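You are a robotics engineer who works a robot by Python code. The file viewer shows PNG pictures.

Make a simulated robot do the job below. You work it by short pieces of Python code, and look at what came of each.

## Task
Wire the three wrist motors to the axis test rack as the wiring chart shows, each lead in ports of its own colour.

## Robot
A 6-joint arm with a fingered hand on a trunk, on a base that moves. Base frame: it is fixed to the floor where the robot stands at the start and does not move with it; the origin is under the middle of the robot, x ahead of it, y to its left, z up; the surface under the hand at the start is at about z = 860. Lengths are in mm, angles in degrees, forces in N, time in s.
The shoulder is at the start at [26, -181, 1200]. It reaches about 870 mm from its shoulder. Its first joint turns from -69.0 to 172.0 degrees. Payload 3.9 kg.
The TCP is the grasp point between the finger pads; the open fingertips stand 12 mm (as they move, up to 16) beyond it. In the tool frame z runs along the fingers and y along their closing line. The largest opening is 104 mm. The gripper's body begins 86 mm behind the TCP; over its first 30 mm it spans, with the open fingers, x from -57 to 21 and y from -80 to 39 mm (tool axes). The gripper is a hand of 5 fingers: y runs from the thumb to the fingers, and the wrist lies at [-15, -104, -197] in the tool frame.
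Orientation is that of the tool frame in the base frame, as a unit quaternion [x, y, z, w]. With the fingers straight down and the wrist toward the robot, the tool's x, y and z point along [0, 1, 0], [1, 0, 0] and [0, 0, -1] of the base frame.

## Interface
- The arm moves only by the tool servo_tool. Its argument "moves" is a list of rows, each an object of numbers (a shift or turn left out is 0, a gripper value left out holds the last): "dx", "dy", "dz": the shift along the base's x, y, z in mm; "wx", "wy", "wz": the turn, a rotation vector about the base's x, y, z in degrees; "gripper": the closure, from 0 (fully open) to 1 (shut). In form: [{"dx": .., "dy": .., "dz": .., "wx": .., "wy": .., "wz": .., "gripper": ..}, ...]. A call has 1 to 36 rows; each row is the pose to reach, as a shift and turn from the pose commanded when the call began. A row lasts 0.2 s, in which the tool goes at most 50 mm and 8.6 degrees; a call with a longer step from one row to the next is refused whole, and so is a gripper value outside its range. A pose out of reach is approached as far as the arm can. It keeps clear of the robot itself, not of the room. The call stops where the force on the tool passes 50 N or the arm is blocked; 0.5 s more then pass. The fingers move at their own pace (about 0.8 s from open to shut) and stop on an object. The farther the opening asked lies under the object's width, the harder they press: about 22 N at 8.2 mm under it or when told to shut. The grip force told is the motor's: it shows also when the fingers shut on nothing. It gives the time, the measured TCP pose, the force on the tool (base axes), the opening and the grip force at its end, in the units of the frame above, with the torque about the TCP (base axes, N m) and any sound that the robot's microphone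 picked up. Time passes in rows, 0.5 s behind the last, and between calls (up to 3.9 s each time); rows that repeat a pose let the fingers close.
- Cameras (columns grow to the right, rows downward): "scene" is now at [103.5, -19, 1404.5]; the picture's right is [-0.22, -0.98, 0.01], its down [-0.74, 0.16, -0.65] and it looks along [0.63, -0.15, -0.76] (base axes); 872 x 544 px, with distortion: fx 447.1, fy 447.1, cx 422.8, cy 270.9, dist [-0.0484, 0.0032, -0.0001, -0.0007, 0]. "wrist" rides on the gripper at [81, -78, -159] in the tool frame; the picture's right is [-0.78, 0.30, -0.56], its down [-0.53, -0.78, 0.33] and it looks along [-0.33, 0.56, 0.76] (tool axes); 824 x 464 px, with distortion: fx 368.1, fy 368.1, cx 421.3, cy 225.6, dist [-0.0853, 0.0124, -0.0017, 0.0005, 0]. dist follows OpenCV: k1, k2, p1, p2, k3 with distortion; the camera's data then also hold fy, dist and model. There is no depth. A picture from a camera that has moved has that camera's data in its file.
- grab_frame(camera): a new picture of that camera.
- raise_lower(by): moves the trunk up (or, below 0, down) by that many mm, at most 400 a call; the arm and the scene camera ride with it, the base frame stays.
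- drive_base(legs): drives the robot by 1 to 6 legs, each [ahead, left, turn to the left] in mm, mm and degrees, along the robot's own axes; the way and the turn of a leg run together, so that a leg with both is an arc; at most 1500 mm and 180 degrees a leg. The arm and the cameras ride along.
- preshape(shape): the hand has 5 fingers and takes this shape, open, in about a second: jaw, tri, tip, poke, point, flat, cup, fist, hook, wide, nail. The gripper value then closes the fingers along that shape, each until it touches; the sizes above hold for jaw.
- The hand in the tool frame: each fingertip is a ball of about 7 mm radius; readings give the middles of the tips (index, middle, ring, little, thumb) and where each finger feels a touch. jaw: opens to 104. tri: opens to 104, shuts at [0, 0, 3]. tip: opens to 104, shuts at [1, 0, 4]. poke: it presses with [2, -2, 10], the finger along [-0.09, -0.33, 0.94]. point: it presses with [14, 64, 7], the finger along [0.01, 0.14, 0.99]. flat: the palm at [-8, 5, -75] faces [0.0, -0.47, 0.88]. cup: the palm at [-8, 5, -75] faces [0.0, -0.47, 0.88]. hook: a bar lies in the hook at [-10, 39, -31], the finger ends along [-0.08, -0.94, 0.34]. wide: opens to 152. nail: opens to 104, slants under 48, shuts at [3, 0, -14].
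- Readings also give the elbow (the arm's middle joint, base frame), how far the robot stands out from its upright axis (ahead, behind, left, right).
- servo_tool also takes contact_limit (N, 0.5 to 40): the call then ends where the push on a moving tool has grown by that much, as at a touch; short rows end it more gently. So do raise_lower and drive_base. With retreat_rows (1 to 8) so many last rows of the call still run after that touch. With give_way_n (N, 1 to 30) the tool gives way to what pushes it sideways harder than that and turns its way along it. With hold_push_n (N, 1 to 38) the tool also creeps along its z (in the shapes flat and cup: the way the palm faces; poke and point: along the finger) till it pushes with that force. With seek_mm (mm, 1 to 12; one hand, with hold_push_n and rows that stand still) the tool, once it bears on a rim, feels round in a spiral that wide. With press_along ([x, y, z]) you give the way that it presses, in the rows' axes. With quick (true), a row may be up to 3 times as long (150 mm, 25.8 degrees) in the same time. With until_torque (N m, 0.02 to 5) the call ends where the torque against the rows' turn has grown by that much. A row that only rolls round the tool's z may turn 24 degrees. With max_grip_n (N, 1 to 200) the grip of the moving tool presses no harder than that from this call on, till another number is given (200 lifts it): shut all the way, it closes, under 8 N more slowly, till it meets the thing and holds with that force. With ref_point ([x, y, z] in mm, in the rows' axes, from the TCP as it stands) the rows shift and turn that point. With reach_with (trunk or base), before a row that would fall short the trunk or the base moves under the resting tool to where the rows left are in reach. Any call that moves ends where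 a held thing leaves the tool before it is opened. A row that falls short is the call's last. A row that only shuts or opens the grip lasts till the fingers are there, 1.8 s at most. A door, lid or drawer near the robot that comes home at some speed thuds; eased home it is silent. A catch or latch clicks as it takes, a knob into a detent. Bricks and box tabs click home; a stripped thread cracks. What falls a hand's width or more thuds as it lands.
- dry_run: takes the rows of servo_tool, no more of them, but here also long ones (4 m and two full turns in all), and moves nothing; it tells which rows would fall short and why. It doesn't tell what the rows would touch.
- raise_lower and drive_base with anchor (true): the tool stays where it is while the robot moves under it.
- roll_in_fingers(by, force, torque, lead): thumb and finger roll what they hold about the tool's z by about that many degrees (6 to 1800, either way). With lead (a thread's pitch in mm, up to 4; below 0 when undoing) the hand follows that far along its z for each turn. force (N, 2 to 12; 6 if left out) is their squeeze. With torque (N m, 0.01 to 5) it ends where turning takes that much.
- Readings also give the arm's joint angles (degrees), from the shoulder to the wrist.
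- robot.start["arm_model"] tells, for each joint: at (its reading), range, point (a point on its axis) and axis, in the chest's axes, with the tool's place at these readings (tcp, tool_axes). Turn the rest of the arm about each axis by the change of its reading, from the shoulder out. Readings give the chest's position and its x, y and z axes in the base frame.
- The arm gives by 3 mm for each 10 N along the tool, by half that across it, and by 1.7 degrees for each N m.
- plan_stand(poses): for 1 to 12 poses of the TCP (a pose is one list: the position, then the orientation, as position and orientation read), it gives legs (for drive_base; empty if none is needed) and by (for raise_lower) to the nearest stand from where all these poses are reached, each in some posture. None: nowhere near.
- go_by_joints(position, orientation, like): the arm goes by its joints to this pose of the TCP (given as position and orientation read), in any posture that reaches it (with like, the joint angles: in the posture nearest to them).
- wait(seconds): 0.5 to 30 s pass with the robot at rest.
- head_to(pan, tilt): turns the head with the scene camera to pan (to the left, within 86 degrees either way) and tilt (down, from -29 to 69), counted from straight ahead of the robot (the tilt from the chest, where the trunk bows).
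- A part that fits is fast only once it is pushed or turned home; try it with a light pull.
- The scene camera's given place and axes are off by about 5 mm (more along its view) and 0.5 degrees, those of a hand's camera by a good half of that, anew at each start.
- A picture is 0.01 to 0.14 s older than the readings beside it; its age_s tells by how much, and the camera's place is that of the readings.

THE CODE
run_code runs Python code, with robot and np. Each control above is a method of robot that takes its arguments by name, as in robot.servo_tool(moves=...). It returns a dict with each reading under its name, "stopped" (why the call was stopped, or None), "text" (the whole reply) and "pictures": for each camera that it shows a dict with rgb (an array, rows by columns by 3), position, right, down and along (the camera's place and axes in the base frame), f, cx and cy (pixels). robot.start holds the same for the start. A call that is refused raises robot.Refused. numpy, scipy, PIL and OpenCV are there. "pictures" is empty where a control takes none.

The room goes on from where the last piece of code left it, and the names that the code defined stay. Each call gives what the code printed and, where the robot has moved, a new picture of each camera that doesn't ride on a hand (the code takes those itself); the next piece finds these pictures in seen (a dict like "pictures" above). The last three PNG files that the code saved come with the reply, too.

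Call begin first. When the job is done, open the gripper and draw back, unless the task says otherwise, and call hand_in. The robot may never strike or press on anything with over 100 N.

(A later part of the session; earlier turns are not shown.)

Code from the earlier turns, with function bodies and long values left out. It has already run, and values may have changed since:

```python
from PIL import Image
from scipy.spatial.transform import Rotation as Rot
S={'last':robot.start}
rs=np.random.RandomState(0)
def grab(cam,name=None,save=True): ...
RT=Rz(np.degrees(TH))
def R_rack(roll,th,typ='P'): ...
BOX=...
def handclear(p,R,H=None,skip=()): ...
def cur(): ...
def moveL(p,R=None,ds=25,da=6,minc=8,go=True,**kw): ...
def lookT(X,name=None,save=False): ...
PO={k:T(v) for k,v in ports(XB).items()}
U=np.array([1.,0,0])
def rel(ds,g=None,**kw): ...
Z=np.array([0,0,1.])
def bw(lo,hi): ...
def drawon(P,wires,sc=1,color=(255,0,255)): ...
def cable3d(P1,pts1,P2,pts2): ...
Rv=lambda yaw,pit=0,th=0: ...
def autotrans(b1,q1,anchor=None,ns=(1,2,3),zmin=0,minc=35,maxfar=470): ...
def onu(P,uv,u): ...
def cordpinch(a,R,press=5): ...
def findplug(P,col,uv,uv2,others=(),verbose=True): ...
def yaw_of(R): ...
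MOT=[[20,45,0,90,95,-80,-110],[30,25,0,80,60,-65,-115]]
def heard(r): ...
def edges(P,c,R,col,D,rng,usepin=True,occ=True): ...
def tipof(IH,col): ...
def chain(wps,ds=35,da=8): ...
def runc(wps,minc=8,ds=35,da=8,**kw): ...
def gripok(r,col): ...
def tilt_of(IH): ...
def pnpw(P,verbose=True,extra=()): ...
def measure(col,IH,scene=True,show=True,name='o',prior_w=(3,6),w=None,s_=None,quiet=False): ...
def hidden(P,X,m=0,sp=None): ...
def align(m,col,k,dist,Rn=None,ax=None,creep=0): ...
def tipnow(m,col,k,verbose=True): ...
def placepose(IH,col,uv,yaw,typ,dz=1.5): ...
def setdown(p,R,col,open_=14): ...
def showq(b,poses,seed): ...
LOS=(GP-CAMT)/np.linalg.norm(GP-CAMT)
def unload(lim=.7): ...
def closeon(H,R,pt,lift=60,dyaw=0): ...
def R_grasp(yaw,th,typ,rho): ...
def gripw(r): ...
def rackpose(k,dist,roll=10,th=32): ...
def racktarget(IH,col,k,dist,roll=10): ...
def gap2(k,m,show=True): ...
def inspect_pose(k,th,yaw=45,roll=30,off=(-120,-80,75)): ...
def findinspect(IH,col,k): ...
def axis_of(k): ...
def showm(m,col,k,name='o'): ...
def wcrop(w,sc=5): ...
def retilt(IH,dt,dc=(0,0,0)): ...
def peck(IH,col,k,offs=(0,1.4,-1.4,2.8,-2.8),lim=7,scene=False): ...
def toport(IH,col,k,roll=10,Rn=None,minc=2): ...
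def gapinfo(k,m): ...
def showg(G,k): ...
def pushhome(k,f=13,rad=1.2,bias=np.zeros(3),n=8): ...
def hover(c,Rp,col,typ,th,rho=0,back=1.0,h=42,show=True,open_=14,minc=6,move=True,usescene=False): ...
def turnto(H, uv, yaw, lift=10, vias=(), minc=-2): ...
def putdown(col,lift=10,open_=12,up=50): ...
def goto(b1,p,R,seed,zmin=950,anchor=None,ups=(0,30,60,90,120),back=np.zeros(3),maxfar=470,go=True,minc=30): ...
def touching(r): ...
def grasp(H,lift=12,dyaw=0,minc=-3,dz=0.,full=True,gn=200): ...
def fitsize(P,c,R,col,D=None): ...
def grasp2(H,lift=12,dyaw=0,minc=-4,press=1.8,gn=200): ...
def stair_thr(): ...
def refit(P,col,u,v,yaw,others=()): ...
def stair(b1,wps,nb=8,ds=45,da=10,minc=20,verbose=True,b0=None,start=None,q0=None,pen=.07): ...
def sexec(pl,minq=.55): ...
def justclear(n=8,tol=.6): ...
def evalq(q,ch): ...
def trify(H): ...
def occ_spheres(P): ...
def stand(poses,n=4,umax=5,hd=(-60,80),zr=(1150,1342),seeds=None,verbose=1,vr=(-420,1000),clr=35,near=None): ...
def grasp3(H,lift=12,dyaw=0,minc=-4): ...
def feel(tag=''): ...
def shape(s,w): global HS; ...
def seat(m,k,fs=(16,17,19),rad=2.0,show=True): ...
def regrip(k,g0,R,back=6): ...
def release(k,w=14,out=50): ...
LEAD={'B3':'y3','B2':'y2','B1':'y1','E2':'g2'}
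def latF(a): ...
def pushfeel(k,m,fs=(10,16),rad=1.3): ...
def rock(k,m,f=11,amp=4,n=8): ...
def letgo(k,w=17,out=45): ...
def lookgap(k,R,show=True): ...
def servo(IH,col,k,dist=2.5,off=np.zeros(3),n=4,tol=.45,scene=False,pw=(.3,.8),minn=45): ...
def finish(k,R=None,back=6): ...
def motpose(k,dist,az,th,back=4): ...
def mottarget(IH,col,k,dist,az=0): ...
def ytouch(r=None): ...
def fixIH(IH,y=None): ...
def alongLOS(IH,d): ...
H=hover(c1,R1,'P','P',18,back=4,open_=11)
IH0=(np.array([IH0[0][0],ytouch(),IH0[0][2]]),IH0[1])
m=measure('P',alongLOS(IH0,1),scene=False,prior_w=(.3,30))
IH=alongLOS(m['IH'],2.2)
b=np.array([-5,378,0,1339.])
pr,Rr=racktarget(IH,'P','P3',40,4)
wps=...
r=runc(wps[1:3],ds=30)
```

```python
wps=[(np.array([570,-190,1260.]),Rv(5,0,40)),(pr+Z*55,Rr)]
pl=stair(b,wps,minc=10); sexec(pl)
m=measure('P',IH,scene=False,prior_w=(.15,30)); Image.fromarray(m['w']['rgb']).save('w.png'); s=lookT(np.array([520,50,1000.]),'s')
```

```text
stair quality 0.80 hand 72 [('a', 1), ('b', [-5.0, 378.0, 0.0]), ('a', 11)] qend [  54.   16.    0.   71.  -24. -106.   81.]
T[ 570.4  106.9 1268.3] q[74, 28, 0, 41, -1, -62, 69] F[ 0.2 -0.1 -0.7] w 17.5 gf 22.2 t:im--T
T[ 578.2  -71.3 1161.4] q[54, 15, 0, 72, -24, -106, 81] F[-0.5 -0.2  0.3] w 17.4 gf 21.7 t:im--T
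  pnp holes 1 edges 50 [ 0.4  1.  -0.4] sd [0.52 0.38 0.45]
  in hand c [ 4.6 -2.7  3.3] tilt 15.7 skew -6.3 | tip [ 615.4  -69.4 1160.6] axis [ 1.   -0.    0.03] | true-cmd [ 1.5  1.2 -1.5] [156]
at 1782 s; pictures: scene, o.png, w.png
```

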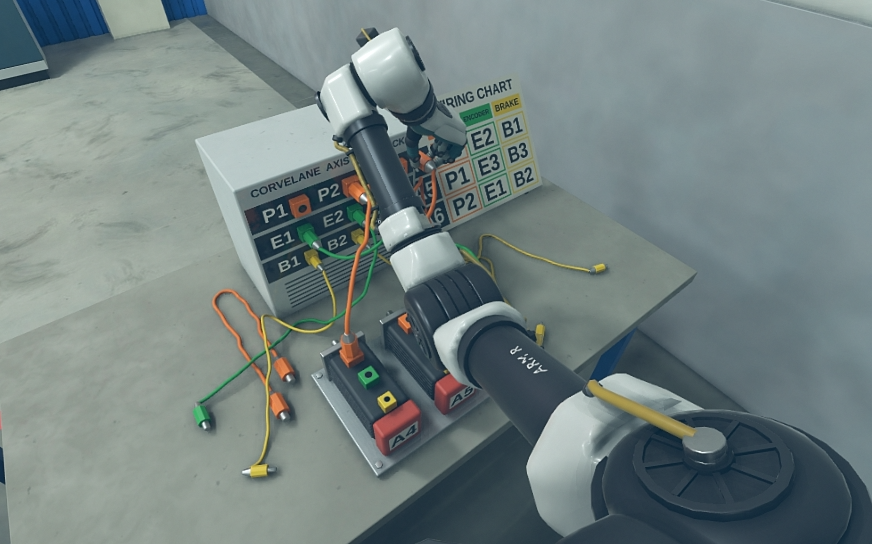

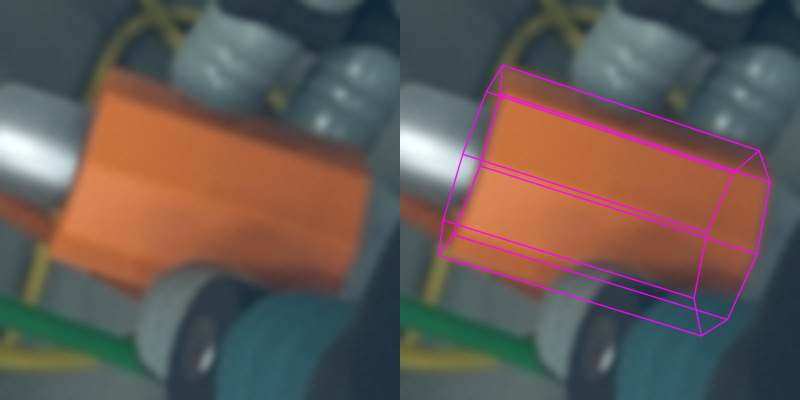

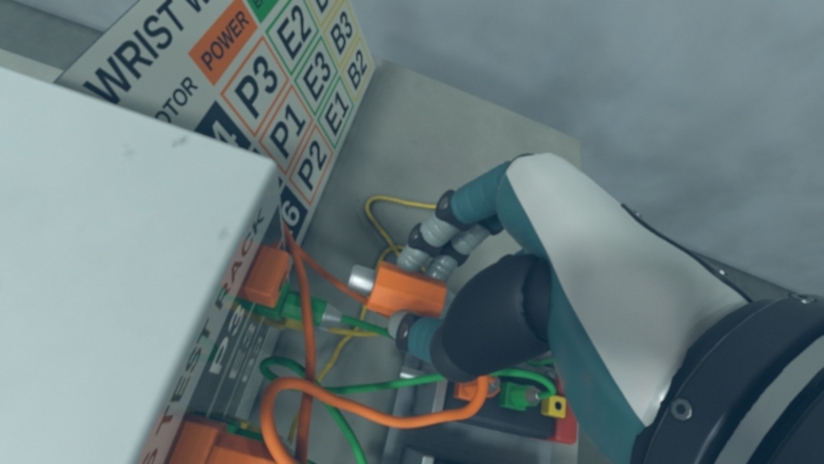

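```python
IH=m['IH']
p,R=align(m,'P','P3',22); moveL(p,R,minc=3,settle=1,ds=15,contact_limit=5)
m=measure('P',IH,scene=False,prior_w=(.15,.5),show=False)
p,R=align(m,'P','P3',5); moveL(p+Z*3,R,minc=3,settle=1,ds=12,contact_limit=5)
m,ok=peck(IH,'P','P3',offs=(3,1.6,4.4,0)); print(ok)
if ok: r=rock('P3',m)
G=gapinfo('P3',m); showg(G,'P3')
```

```text
check ok True {'m': 10.27, 'cl': 88.47, 'sc': 259.23, 'sv': 0.35} hand (41.0, 'E3plug', 45) jump 2 qend [ 51.  15.   0.  64. -24. -99.  84.]
T[ 593.7  -73.7 1107.1] q[52, 14, 0, 64, -24, -100, 84] F[ 0.1 -0.4  0.5] w 17.4 gf 21.8 t:im--T
  pnp holes 0 edges 39 [1.6 1.9 0.4] sd [0.41 0.43 0.46]
  in hand c [ 4.4 -2.8  3.3] tilt 16.1 skew -6.4 | tip [ 630.3  -71.4 1105.5] axis [ 1.    0.   -0.01] | true-cmd [1.2 1.3 0.1] [155]
check ok True {'m': 17.3, 'cl': 83.12, 'sc': 263.29, 'sv': 0.31} hand (28.0, 'rackports', 0) jump 3 qend [ 55.  14.   0.  58. -25. -96.  86.]
T[ 610.6  -75.4 1108.8] q[55, 14, 0, 58, -25, -96, 86] F[-0.6  0.2  0.5] w 17.4 gf 21.8 t:im--T
   err [-3.4 -2.6  0.2] axis [ 1.   -0.    0.01] [147] dv 0.2
   err [ 0.3 -0.7  0.2] axis [ 1. -0.  0.] [155] dv 0.3
   err [ 0.4 -0.1 -0.1] axis [ 1.   -0.    0.01] [152] dv 0.3
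T[ 618.5  -74.9 1108.9] q[57, 13, 0, 54, -26, -95, 86] F[-5.  -0.6  0.6] w 16.8 gf 21.6
  STOPPED: stopped in row 8: the force on the tool changed by as much as was asked; the commanded pos t:im--T
  tip-port [ 1.9 -1.1  2. ]
  PECK 3 depth 1.9 []
T[ 616.2  -72.6 1108.2] q[56, 13, 0, 57, -25, -96, 86] F[-0.6 -0.3 -0.5] w 17.1 gf 22.3 t:im--T
   err [ 2.2 -2.1  1.3] axis [ 1.   -0.06  0.02] [162] dv 2.8
   err [-0.7 -0.2 -0.6] axis [ 1.   -0.05  0.02] [154] dv 2.4
   err [-0.9  0.4 -1. ] axis [ 1.   -0.04 -0.  ] [162] dv 1.9
   err [-1.   0.4  1.2] axis [ 1.   -0.03  0.01] [168] dv 1.6
   err [-0.1  1.3  0.3] axis [ 1.   -0.01  0.01] [161] dv 0.8
T[ 620.7  -72.9 1109.6] q[57, 13, 0, 54, -26, -95, 86] F[-4.   0.2 -0.1] w 17.3 gf 21.9
  STOPPED: stopped in row 8: the force on the tool changed by as much as was asked; the commanded pos t:im--T
  tip-port [3.9 0.2 1.3]
  PECK 1.6 depth 3.9 []
True
T[ 621.7  -71.7 1108.4] q[58, 13, 0, 52, -26, -94, 87] F[-8.9  0.4 -0.5] w 17.7 gf 21.8 t:im--T
  depth by hand 5.5 [] [6.6, 15.7, 3.3] [-2.6, -17.3, 2.4]
  gap 11.7 axis [ 1.    0.01 -0.06] body off [0.  0.7 0.5] in hand [ 1.4 -2.2  2.5] [111]
at 1798 s; pictures: scene, o.png
```

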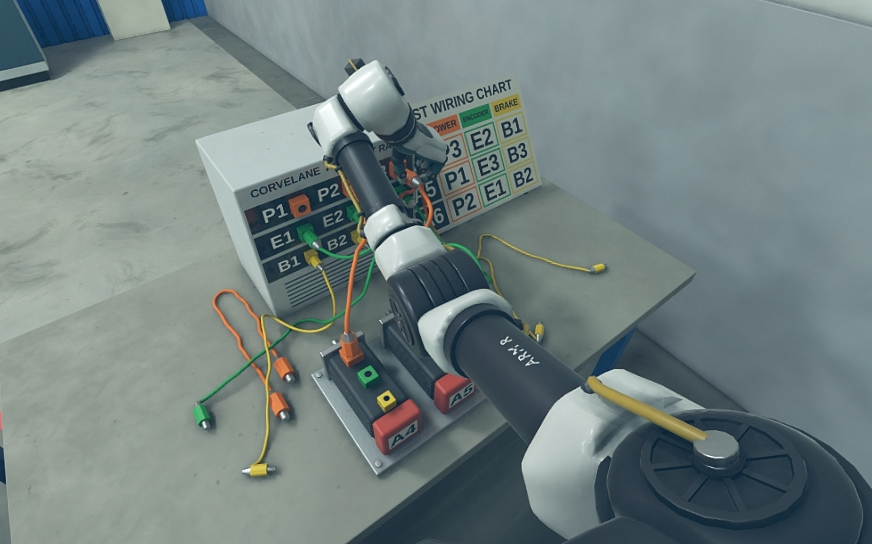

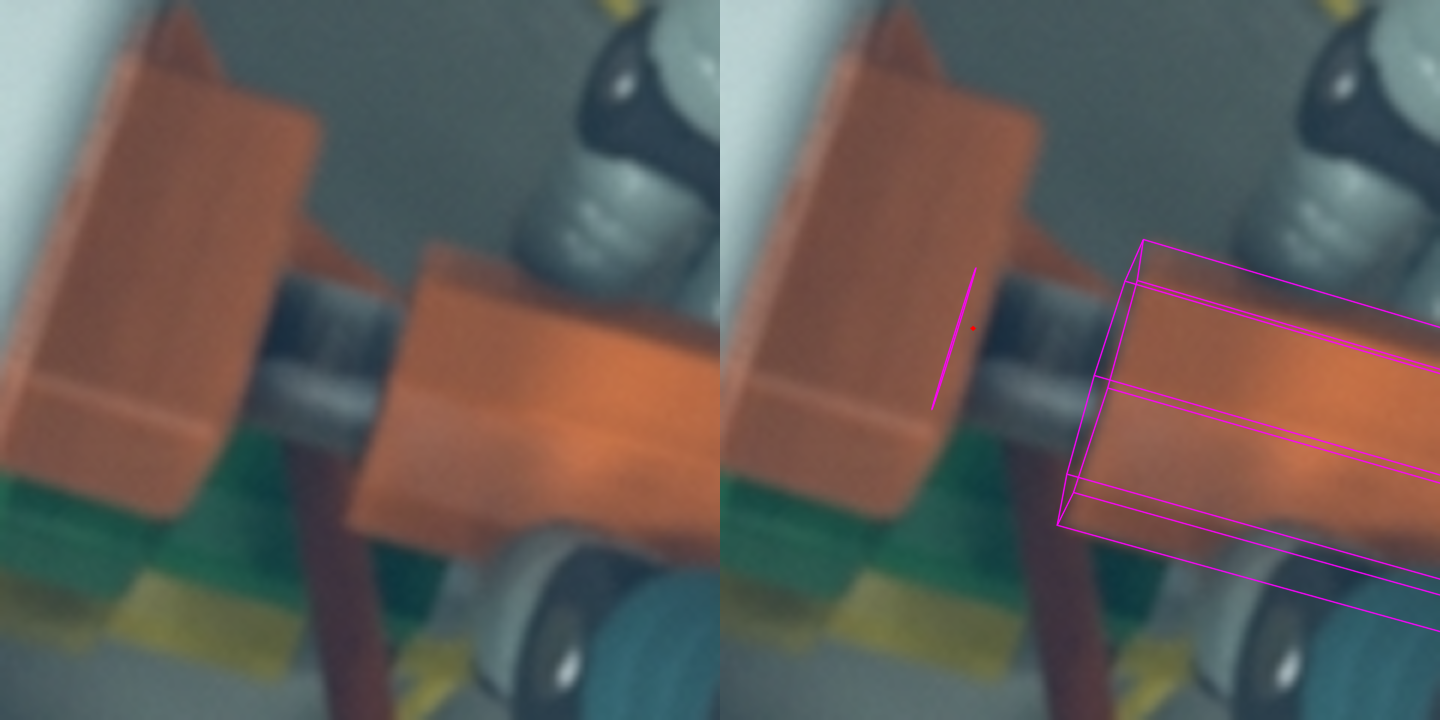

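```python
def peck2(IH,col,k,offs,lim=6,gin=9.3):
    a=axis_of(k); import io,contextlib
    for s in offs:
        l=-cur()[1]@LOS; l=l-a*(l@a); l/=np.linalg.norm(l); t_=np.cross(a,l)
        off=l*s if np.isscalar(s) else l*s[0]+t_*s[1]
        with contextlib.redirect_stdout(io.StringIO()):
            m=servo(IH,col,k,off=off,pw=(.12,.3),n=5,tol=.4)
            e0=m['tip']-PO[k]; d0=e0@a
            r=rel([a*x for x in np.linspace(1,7.5-d0,8)],contact_limit=lim)
            t=tipnow(m,col,k); G=gapinfo(k,m); nn=S['fit'][0][0]
        print('  PECK',s,'start l,t %.1f %.1f | end l,t %.1f %.1f | depth %.1f gap %.1f (n %d)'%(e0@l,e0@t_,t@l,t@t_,t@a,G[0],nn),'F',np.round(RT.T@r['force'],1),heard(r))
        if t@a>4.8 or (t@a>3.2 and G[0]<gin): return m,True
        with contextlib.redirect_stdout(io.StringIO()): rel([-a*2,-a*(t@a+3),-a*(t@a+3)])
    return m,False
rel([-U*3,-U*7,-U*10,-U*10])
m=measure('P',IH,scene=False,prior_w=(.15,30)); IH=m['IH']; print(S['last']['touch'])
```

```text
T[ 616.1  -72.2 1108.5] q[56, 13, 0, 56, -25, -96, 86] F[-0.5 -0.3 -0.9] w 16.4 gf 22.2 t:im--T
  pnp holes 0 edges 25 [ 1.   1.  -0.4] sd [0.35 0.32 0.53]
  in hand c [ 4.5 -2.   4.1] tilt 16.1 skew -4.1 | tip [ 652.3  -71.1 1105.3] axis [ 1.   -0.04 -0.  ] | true-cmd [-0.4  0.8 -0.5] [167]
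[[10.7, 10.8, 3.8], [-9.5, 9.7, 3.7], None, None, [3.0, -12.9, 3.5]]
at 1800 s; pictures: scene, o.png
```

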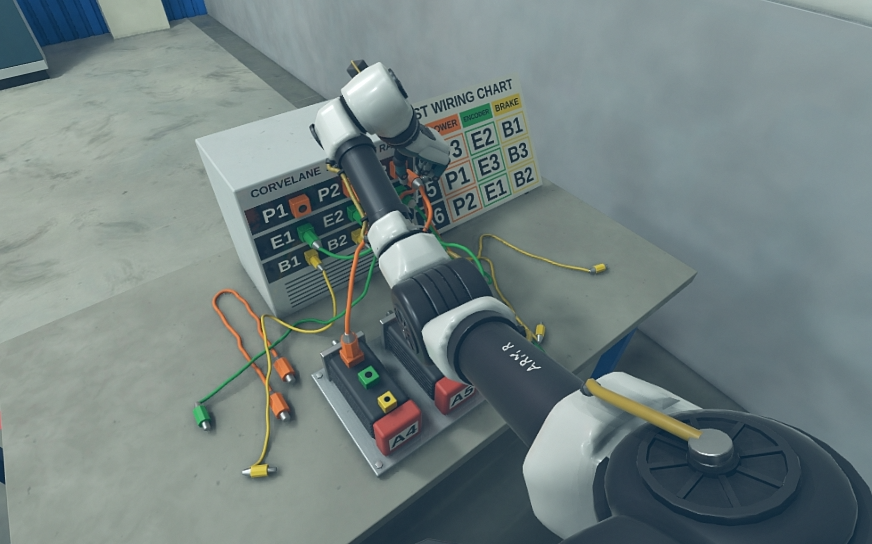

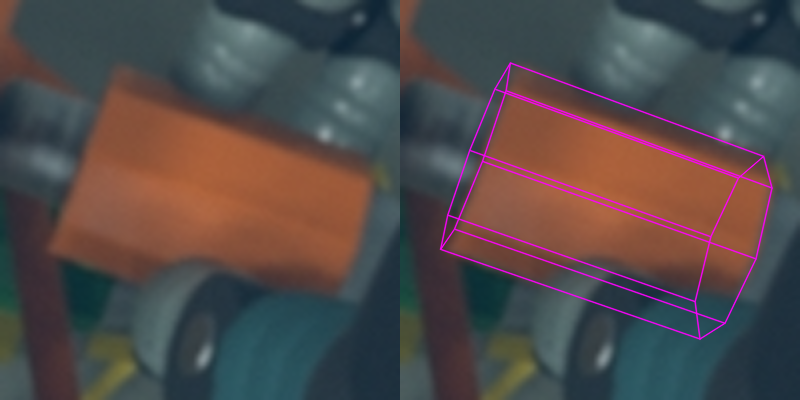

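```python
rel([-U*3,-U*3])
m,ok=peck2(IH,'P','P3',[(2.6,0),(4,0),(1.2,0),(2.6,1.3),(2.6,-1.3),(-.2,0)]); print(ok)
G=gapinfo('P3',m); showg(G,'P3')
```

```text
T[ 613.   -71.7 1107.7] q[55, 13, 0, 58, -25, -96, 86] F[ 0.9 -0.3 -0.3] w 15.7 gf 21.6 t:im--T
  PECK (2.6, 0) start l,t 2.5 0.2 | end l,t -0.7 0.8 | depth 3.3 gap 11.8 (n 121) F [-3.3 -1.   0. ] []
  PECK (4, 0) start l,t 3.8 -0.3 | end l,t 5.7 0.6 | depth 4.7 gap 9.5 (n 119) F [-3.5 -0.2  0.3] []
  PECK (1.2, 0) start l,t 1.4 0.2 | end l,t -2.1 0.7 | depth 2.3 gap 11.6 (n 122) F [-3.3 -0.6 -0.3] []
  PECK (2.6, 1.3) start l,t 2.2 0.9 | end l,t 3.9 1.7 | depth 3.1 gap 11.8 (n 123) F [-3.3  0.4  1.2] []
  PECK (2.6, -1.3) start l,t 2.3 -1.5 | end l,t 4.7 0.4 | depth 5.8 gap 8.4 (n 120) F [-3.6 -0.4  1.6] []
True
  gap 8.4 axis [ 1.   -0.02 -0.01] body off [0.  1.8 4.3] in hand [ 2.  -1.5  3.7] [120]
at 1823 s; pictures: scene, o.png
```

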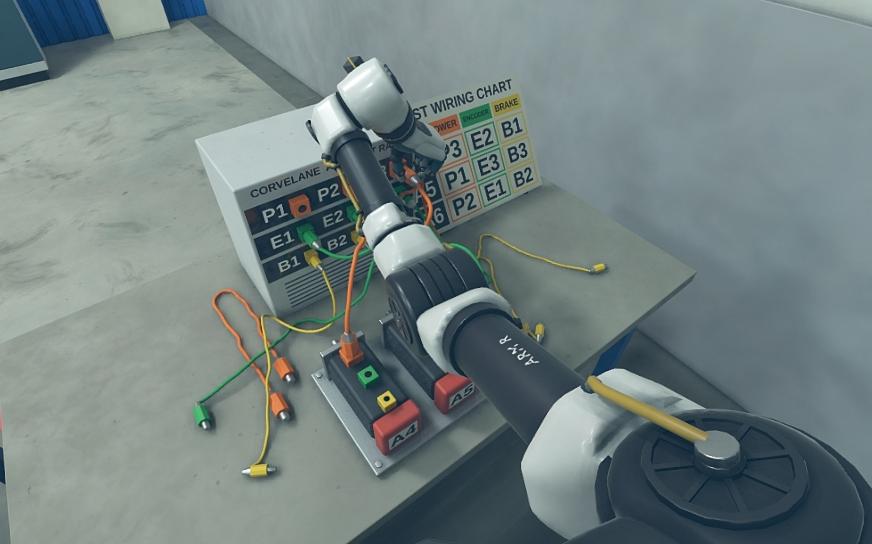

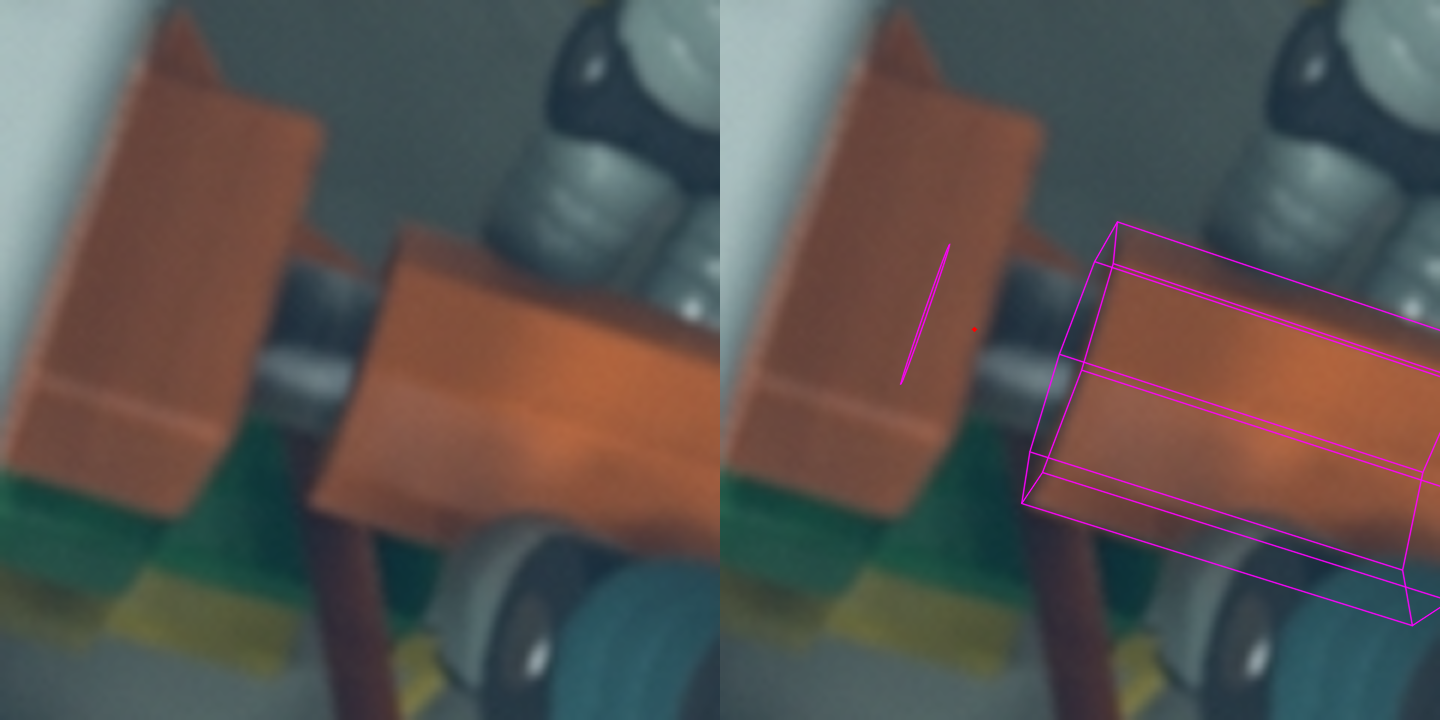

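```python
r=rock('P3',m); G=gapinfo('P3',m)
if G[0]<7: sn=pushfeel('P3',m,fs=(16,17)); G=gapinfo('P3',m)
showg(G,'P3')
```

```text
T[ 628.9  -71.7 1111. ] q[60, 12, 0, 49, -26, -93, 87] F[-9.6 -0.4  1.1] w 17.9 gf 22.4 t:im--T
  depth by hand 11.2 [] [8.0, 15.0, 2.9] [-0.9, -17.1, 2.8]
  gap 3.9 axis [ 1.   -0.02 -0.02] body off [0.  1.8 4.7] in hand [ 1.4 -1.4  3.3] [115]
T[ 633.9  -70.9 1109.8] q[61, 12, 0, 47, -27, -92, 88] F[-11.2  -1.5  -0.7] w 18.2 gf 21.6 t:im--T
  heard: snap
   ['heard: snap']
  depth by hand 16.2 thumb [-0.8, -17.3, 2.7]
  gap 0.9 axis [ 0.98 -0.09 -0.2 ] body off [0.  2.3 5. ] in hand [ 0.3 -1.6  2.2] [68]
at 1829 s; pictures: scene, o.png
```

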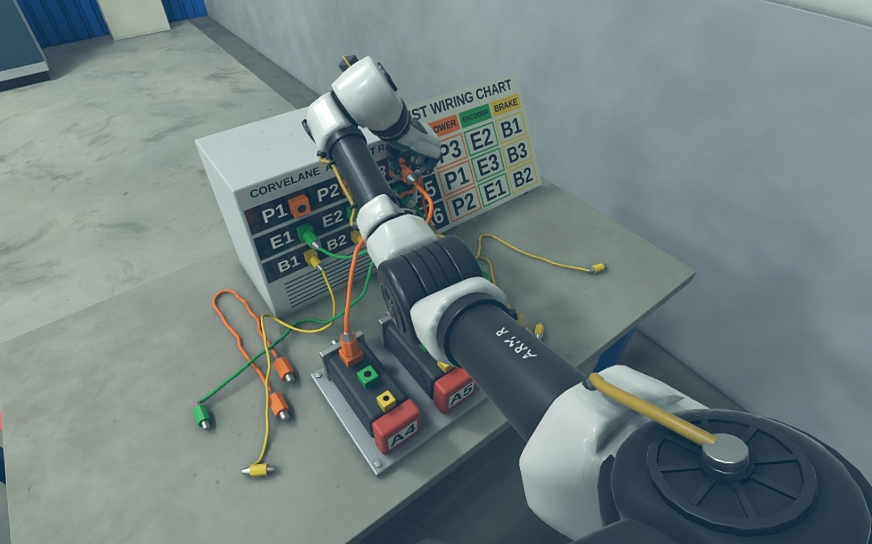

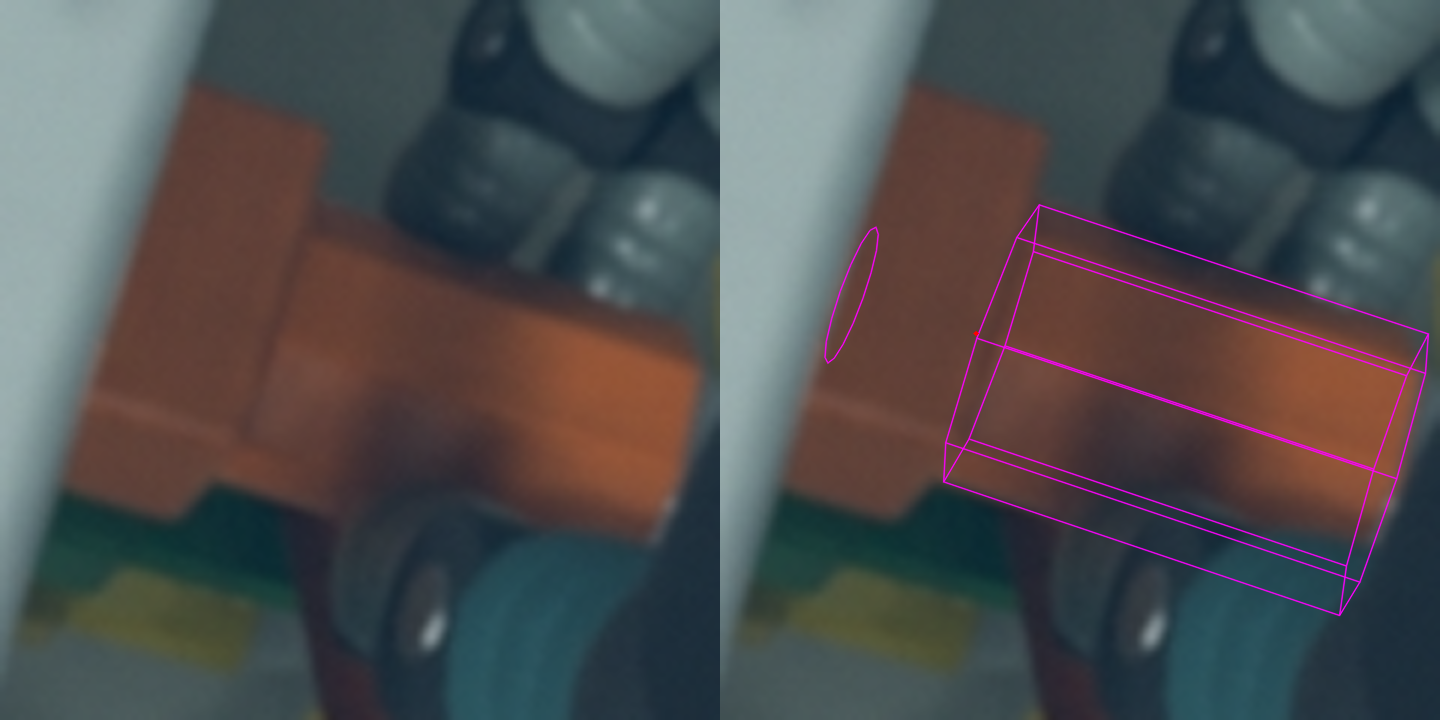

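```python
LEAD['P3']='o1'
release('P3')
r=runc([(np.array([560,-72,1195.]),R_rack(0,18))],contact_limit=6)
s=lookT(np.array([520,330,880.]),'s')
c1,R1=refit(s,'E',550,411,180)
Rg=R_grasp(yaw_of(R1),12,'P',0); pg=np.r_[c1[:2],875]
b,qs,cost=stand([(pg,Rg),(pg+Z*80,Rg)],n=4,zr=1339,near=[-20,350,45]); print(handclear(pg,Rg,skip=('table',)))
wps=[(np.array([530,50,1210.]),Rv(30,0,25)),(np.array([500,280,1130.]),Rv(100,0,10)),(np.array([520,390,1040.]),Rv(150,0,12)),(pg+Z*110,Rg)]
pl=stair(b,wps)
```

```text
T[ 633.5  -70.9 1109.5] q[60, 12, 0, 48, -27, -92, 87] F[-10.2   0.4   1.2] w 18.0 gf 22.1 t:im--T
T[ 633.4  -71.4 1110.1] q[60, 12, 0, 49, -26, -92, 87] F[-5.2 -0.9  0.9] w 18.0 gf 21.8 t:im--T
T[ 633.1  -71.4 1109.9] q[60, 12, 0, 50, -26, -93, 87] F[-0.5  0.7  0. ] w 37.6 gf 0.1 mF[-0.4  0.  -0. ]
T[ 589.4  -72.7 1158. ] q[56, 15, 0, 67, -25, -105, 81] F[-0.7 -0.1 -0.1] w 37.6 gf 0.0
   []
check ok True {'m': 7.16, 'cl': 148.86, 'sc': 253.44, 'sv': 0.39} hand (52.3, 'P3plug', 0) jump 7 qend [  52.   17.    0.   81.  -24. -108.   72.]
T[ 559.8  -71.8 1195.5] q[52, 16, 0, 82, -25, -108, 72] F[-0.1 -0.  -0.1] w 37.6 gf 0.1
  fit E [545.1 411.1 870. ] axis [-1.   -0.01 -0.01] yaw 180.8 n [46] mad 0.14 sd [0.41 0.16 0.4  0.76 1.03]
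  cost 0.1 base [ -34.  381.   43. 1339.]
       [18, 36, 0, 75, 71, -83, -53] m 32 cl 35 sc 245 sv 0.28 det -1.1
       [17, 43, 0, 88, 77, -87, -41] m 28 cl 48 sc 264 sv 0.29 det -0.9
(112.1, 'rack', 40)
  stair quality 0.33 hand 80 [('a', 8), ('b', [-15.0, 379.0, 16.0]), ('a', 2), ('b', [-19.0, 379.0, 22.0]), ('a', 9), ('b', [-34.0, 381.0, 43.0]), ('a', 3)] qend [ 18.  46.   0.  91.  80. -88. -38.]
at 1840 s; pictures: scene
```

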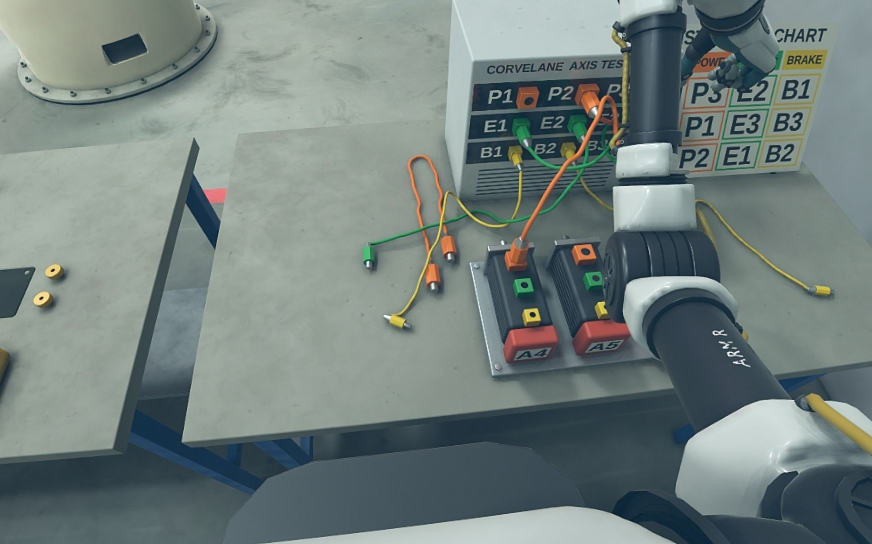

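```python
BOX['PA4cord']=([441,110,1005],[520,180,1050])
b,qs,cost=stand([(pg,Rg),(pg+Z*80,Rg)],n=4,zr=1339,near=[-30,470,40])
import time
def search(b,wps,n=14,sd=(40,40,30),sa=14,good=.8,minc=20,fix=()):
    best=None;t0=time.time()
    for it in range(n):
        W=[(np.array(p,float)+(rs.randn(3)*sd if it and i not in fix else 0),(Rot.from_rotvec(np.radians(rs.randn(3)*sa)).as_matrix() if it and i not in fix else np.eye(3))@R) for i,(p,R) in enumerate(wps[:-1] if best is None else best[2][:-1])]+[wps[-1]]
        pl=stair(b,W,verbose=False,minc=minc)
        if pl and pl['hc']>minc:
            sc=pl['qual']-.04*pl['legs']
            if best is None or sc>best[0]: best=(sc,pl,W)
            if pl['qual']>good and pl['legs']<4: break
    if best is None: print('  search: none'); return None
    print('  search %d tries %.0f s'%(it+1,time.time()-t0),[np.round(p).tolist() for p,R in best[2]]); return stair(b,best[2],minc=minc)
wps=[(np.array([540,30,1200.]),Rv(30,0,25)),(np.array([520,300,1110.]),Rv(95,0,10)),(np.array([530,390,1040.]),Rv(150,0,12)),(pg+Z*110,Rg)]
pl=search(b,wps,minc=40)
```

```text
cost 0.1 base [ -12.  480.   36. 1339.]
       [13, 41, 0, 78, 77, -86, -58] m 29 cl 36 sc 257 sv 0.28 det -1.0
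       [12, 50, 0, 90, 85, -87, -47] m 28 cl 48 sc 280 sv 0.26 det -0.8
  search 14 tries 16 s [[515.0, 53.0, 1174.0], [496.0, 225.0, 1098.0], [524.0, 327.0, 1076.0], [545.0, 411.0, 985.0]]
  stair quality 0.85 hand 46 [('a', 8), ('b', [-6.0, 404.0, 9.0]), ('a', 12), ('b', [-9.0, 442.0, 23.0]), ('a', 3), ('b', [-11.0, 467.0, 32.0]), ('a', 1), ('b', [-12.0, 480.0, 36.0])] qend [ 12.  53.   0.  93.  89. -87. -44.]
at 1840 s; pictures: none, as the robot has not moved
```

```python
shape('tri',33); sexec(pl)
H=hover(c1,R1,'E','P',12,back=3.5)
```

```text
T[ 559.5  -71.8 1195.4] q[52, 16, 0, 82, -25, -109, 72] F[-0.3  0.3 -0.1] w 30.7 gf 0.1 mF[-0.  0.  0.]
T[ 506.3  121.3 1144.9] q[20, -2, 0, 126, -15, -87, 30] F[ 0.2 -0.9 -0.3] w 31.0 gf 0.0
T[ 522.7  318.2 1079.4] q[31, 14, 0, 108, 53, -104, -26] F[ 0.6 -0.3 -0.7] w 31.0 gf 0.1
T[ 538.2  385.6 1014.9] q[28, 28, 0, 95, 68, -103, -40] F[ 0.4  0.3 -0.2] w 31.0 gf 0.1
T[546.8 411.9 984.4] q[22, 40, 0, 91, 77, -98, -44] F[ 0.5 -0.2  0. ] w 31.0 gf 0.0
check ok True {'m': 29.45, 'cl': 32.52, 'sc': 277.44, 'sv': 0.25} hand (42.6, 'table', 45) jump 3 qend [  7.  49.   0.  88.  85. -83. -52.]
T[539.5 393.1 914.5] q[7, 50, 0, 89, 86, -83, -52] F[-0.3 -0.5 -0.6] w 31.0 gf 0.0 mF[ 0.3 -0.4 -0.2]
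  fit E [547.5 411.9 870. ] axis [-1.   -0.   -0.01] yaw 180.1 n [153] mad 0.23 sd [0.07 0.05 0.03 0.45 0.32]
  cam-cmd [ 0.2  0.6 -1.7] shift [2.4 0.8 0. ]
at 1862 s; pictures: scene, o.png
```

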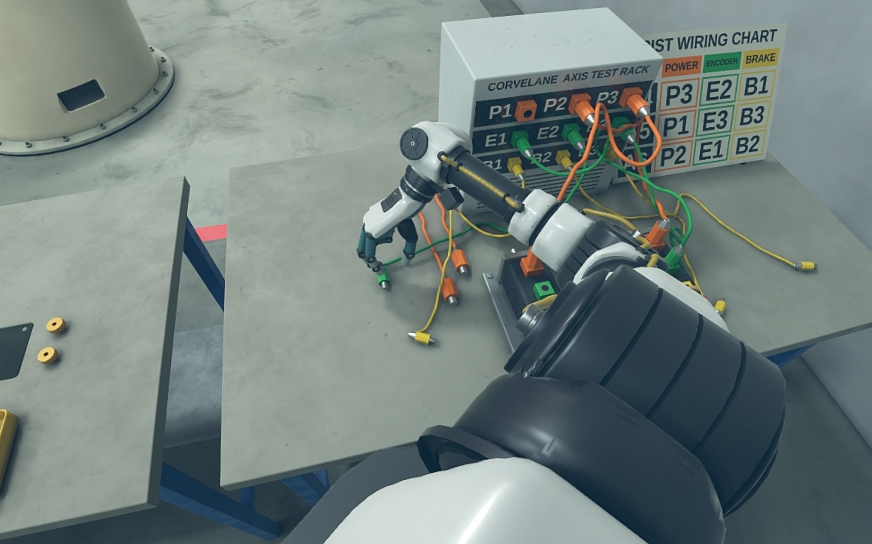

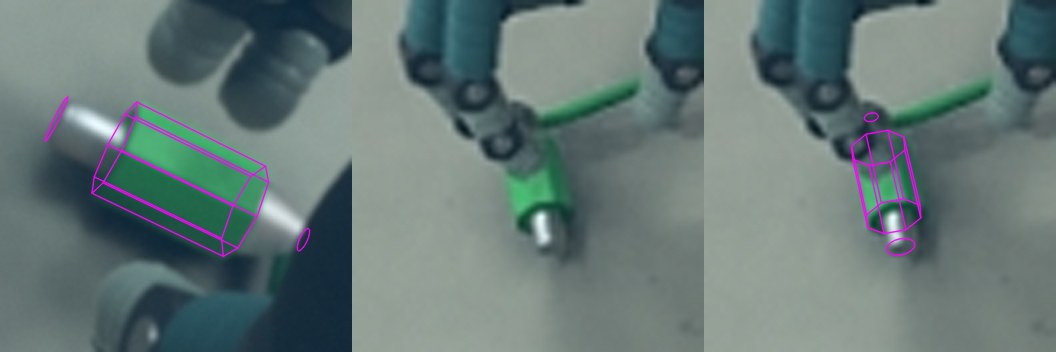

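```python
IH0=grasp3(H); print(H['ok'])
IH0=(np.array([IH0[0][0],ytouch(),IH0[0][2]]),IH0[1])
m=measure('E',IH0,scene=True,prior_w=(.3,6)); IH=m['IH']
pm,Rm=mottarget(IH,'E','EA4',30,5); pm2,_=mottarget(IH,'E','EA4',-13,5)
print([ (az,handclear(*mottarget(IH,'E','EA4',-13,az),skip=('A4ports',))) for az in (-10,0,5,10,20)])
b2,qs2,cost2=stand([(pm,Rm),(pm2,Rm),(pm+np.array([40,150,100]),Rm)],n=2,zr=1339,seeds=MOT,near=[-240,330,10])
```

```text
check ok True {'m': 29.09, 'cl': 29.94, 'sc': 257.71, 'sv': 0.27} hand (7.6, 'table', 45) jump 4 qend [ 13.  41.   0.  79.  77. -85. -56.]
T[551.4 409.6 880.8] q[12, 42, 0, 80, 78, -85, -56] F[-0.4 -0.8  0.3] w 31.0 gf 0.0
T[550.5 410.3 875.7] q[13, 41, 0, 79, 77, -85, -57] F[-0.9 -0.2  1.4] w 31.3 gf 0.1
  STOPPED: stopped in row 7: the force on the tool changed by as much as was asked; the commanded pos t:-m---
    [None, [-12.5, 20.7, 12.1], None, None, None]
  clear at 875.3 (touch 875.7)
T[552.1 411.2 875.2] q[13, 41, 0, 79, 77, -85, -57] F[0.  0.2 0.5] w 11.8 gf 22.0 t:im--T mF[0.  0.1 0.2]
T[549.9 410.7 886.3] q[12, 43, 0, 82, 78, -85, -55] F[-0.2  0.4  0.4] w 11.7 gf 22.1 t:im--T mF[-0.3 -0.  -0.1]
  IH [ 3.1 -0.3  5.6] touch widths [19.1 18.9 19.8 19.1] [[8.9, 7.6, 3.9], [-9.4, 9.6, 3.6], None, None, [0.0, -11.5, 2.7]]
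True
  pnp holes 0 edges 0 [0. 0. 0.] sd [1. 1. 1.]
  in hand c [ 2.6 -0.5  7.2] tilt 17.0 skew -3.3 | tip [519. 408. 878.] axis [-0.99 -0.07 -0.09] | true-cmd [ 1.  -0.6  0.6] [94, 27]
[(-10, (21.7, 'A4body', 0)), (0, (21.7, 'A4body', 0)), (5, (21.7, 'A4body', 0)), (10, (21.7, 'A4body', 0)), (20, (21.7, 'A4body', 0))]
  cost 0.1 base [-257.  392.    6. 1339.]
       [18, 29, 0, 88, 86, -47, -131] m 41 cl 86 sc 206 sv 0.26 det -0.8
       [18, 28, 0, 81, 90, -47, -141] m 31 cl 48 sc 202 sv 0.24 det -0.9
       [31, 5, 0, 94, 49, -58, -113] m 25 cl 140 sc 159 sv 0.36 det -1.1
at 1873 s; pictures: scene, o.png
```

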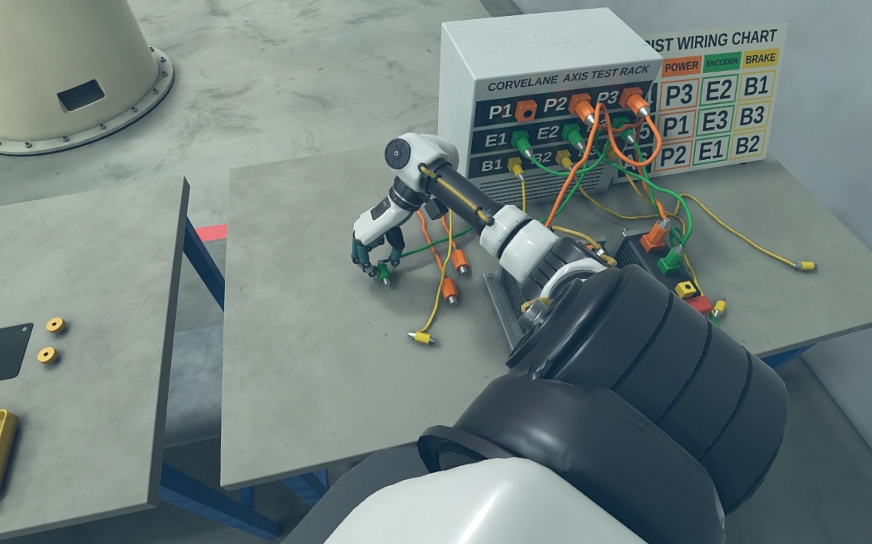

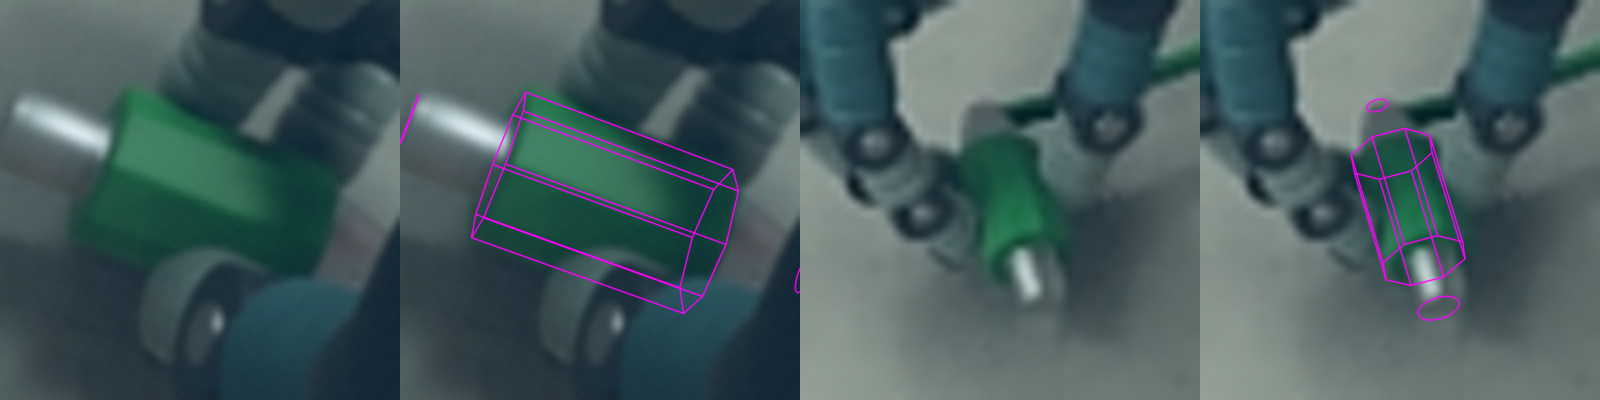

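```python
r=runc([(np.array([552,405,960.]),cur()[1])],contact_limit=4); assert not r['stopped']
wps=[(np.array([560,350,1080.]),Rv(180,0,12-25)),(np.array([565,210,1170.]),Rv(183,0,12-70))]
pl=search(b2,wps,minc=20,n=8)
if pl and pl['qual']>.55: sexec(pl)
s=lookT(np.array([520,250,950.]),'s')
```

```text
check ok True {'m': 28.38, 'cl': 32.5, 'sc': 267.27, 'sv': 0.26} hand (38.0, 'table', 45) jump 3 qend [ 12.  51.   0.  90.  86. -87. -46.]
T[552.2 404.7 962.3] q[11, 52, 0, 92, 87, -86, -46] F[ 0.2 -0.2  0.2] w 11.1 gf 22.2 t:im--T
  search: none
at 1877 s; pictures: scene
```

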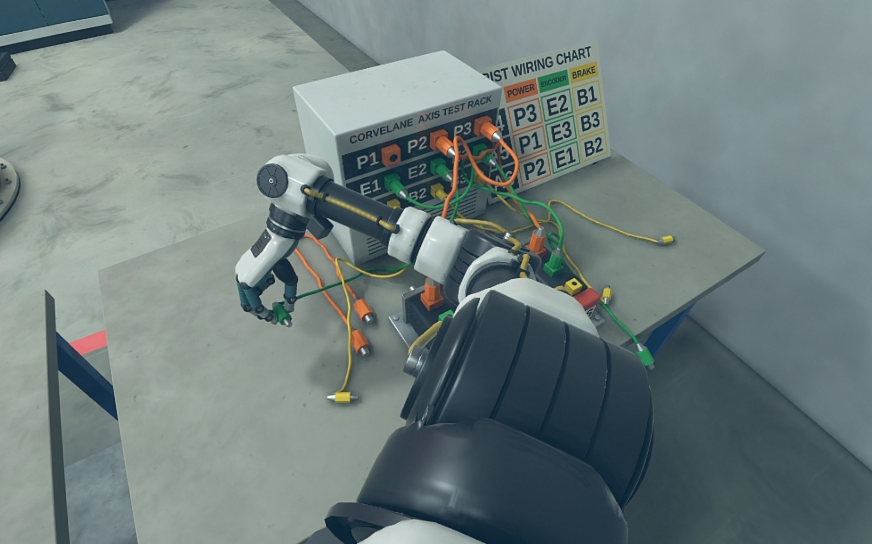

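```python
Rq=Rv(183,0,12-75)
b3,qs3,cost3=stand([(np.array([560,200,1160.]),Rq),(np.array([560,195,1100.]),Rm),(np.array([450,180,1090.]),Rm)],n=2,zr=1339,seeds=MOT,near=[-150,400,15])
wps=[(np.array([555,350,1080.]),Rv(180,0,12-25)),(np.array([560,200,1160.]),Rq)]
pl=search(b3,wps,minc=20,n=8)
```

```text
cost 0.0 base [-154.  384.    6. 1339.]
       [42, 19, 0, 87, 56, -70, -104] m 42 cl 140 sc 232 sv 0.38 det -1.2
       [33, 22, 0, 83, 72, -55, -122] m 45 cl 55 sc 219 sv 0.30 det -1.1
       [10, 34, 0, 110, 75, -45, -110] m 34 cl 97 sc 194 sv 0.26 det -0.6
  search 1 tries 1 s [[555.0, 350.0, 1080.0], [560.0, 200.0, 1160.0]]
  stair quality 1.00 hand 96 [('b', [-65.0, 446.0, 25.0]), ('a', 4), ('b', [-154.0, 384.0, 6.0]), ('a', 5)] qend [  42.   19.    0.   87.   56.  -70. -104.]
at 1877 s; pictures: none, as the robot has not moved
```

```python
sexec(pl)
s=lookT(np.array([520,250,950.]),'s'); w=grab('wrist','w')
```

```text
T[ 554.4  325.2 1093.6] q[24, 46, 0, 106, 70, -86, -54] F[-0.1 -0.1 -0.3] w 10.6 gf 21.6 t:im--T
T[ 559.1  199.2 1162. ] q[41, 19, 0, 88, 56, -70, -104] F[ 0.3  0.6 -1.8] w 10.3 gf 21.8 t:im--T
at 1889 s; pictures: scene, w.png
```

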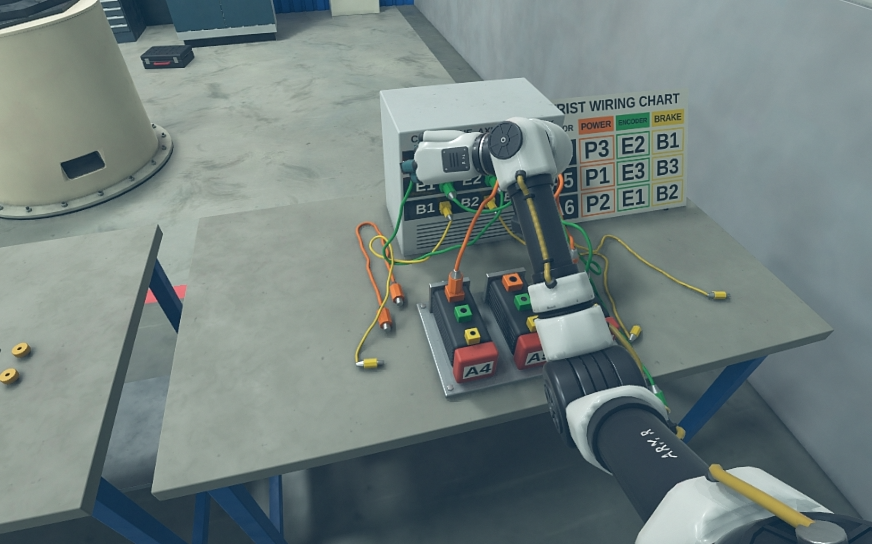

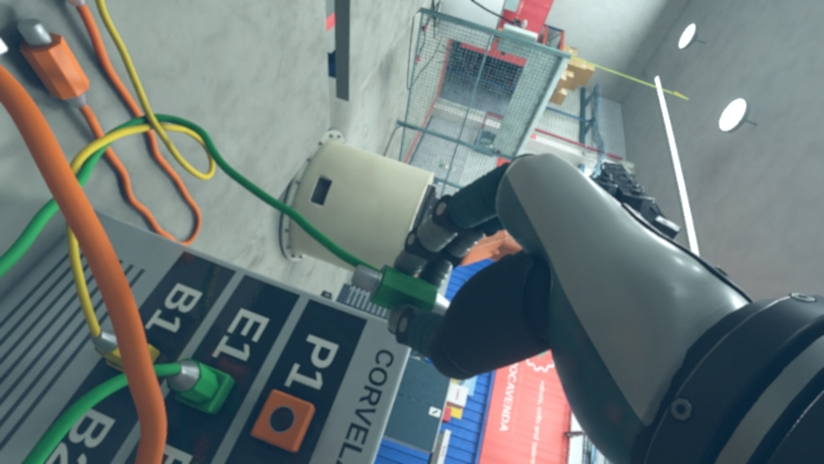

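```python
wps=[(np.array([550,195,1110.]),Rm),(np.array([430,190,1085.]),Rm),(pm+Z*20,Rm)]
pl=stair(b2,wps,minc=10); sexec(pl)
m=measure('E',IH0,scene=False,prior_w=(.15,4)); Image.fromarray(m['w']['rgb']).save('w.png'); s=lookT(np.array([480,250,950.]),'s'); print(S['last']['touch'])
```

```text
stair quality 1.00 hand 19 [('a', 3), ('b', [-257.0, 392.0, 6.0]), ('a', 4)] qend [  18.   30.    0.   91.   84.  -48. -127.]
T[ 507.6  193.7 1103.7] q[23, 26, 0, 99, 71, -53, -114] F[ 0.2 -0.5 -0.4] w 10.4 gf 21.9 t:im--T
T[ 392.9  169.3 1041.2] q[17, 30, 0, 94, 82, -47, -125] F[-0.8  0.1 -0.4] w 10.3 gf 22.5 t:im--T
  pnp holes 2 edges 116 [-1.3 -0.3  0.1] sd [0.26 0.23 0.25]
  in hand c [ 3.6 -1.6  5.9] tilt 12.3 skew -5.0 | tip [ 394.7  164.7 1008.3] axis [-0.08 -0.04 -1.  ] | true-cmd [-2.4 -1.3  1.3] [90]
[[9.8, 7.4, 3.8], [-8.0, 7.8, 4.5], None, None, [0.8, -11.3, 2.8]]
at 1896 s; pictures: scene, o.png, w.png
```

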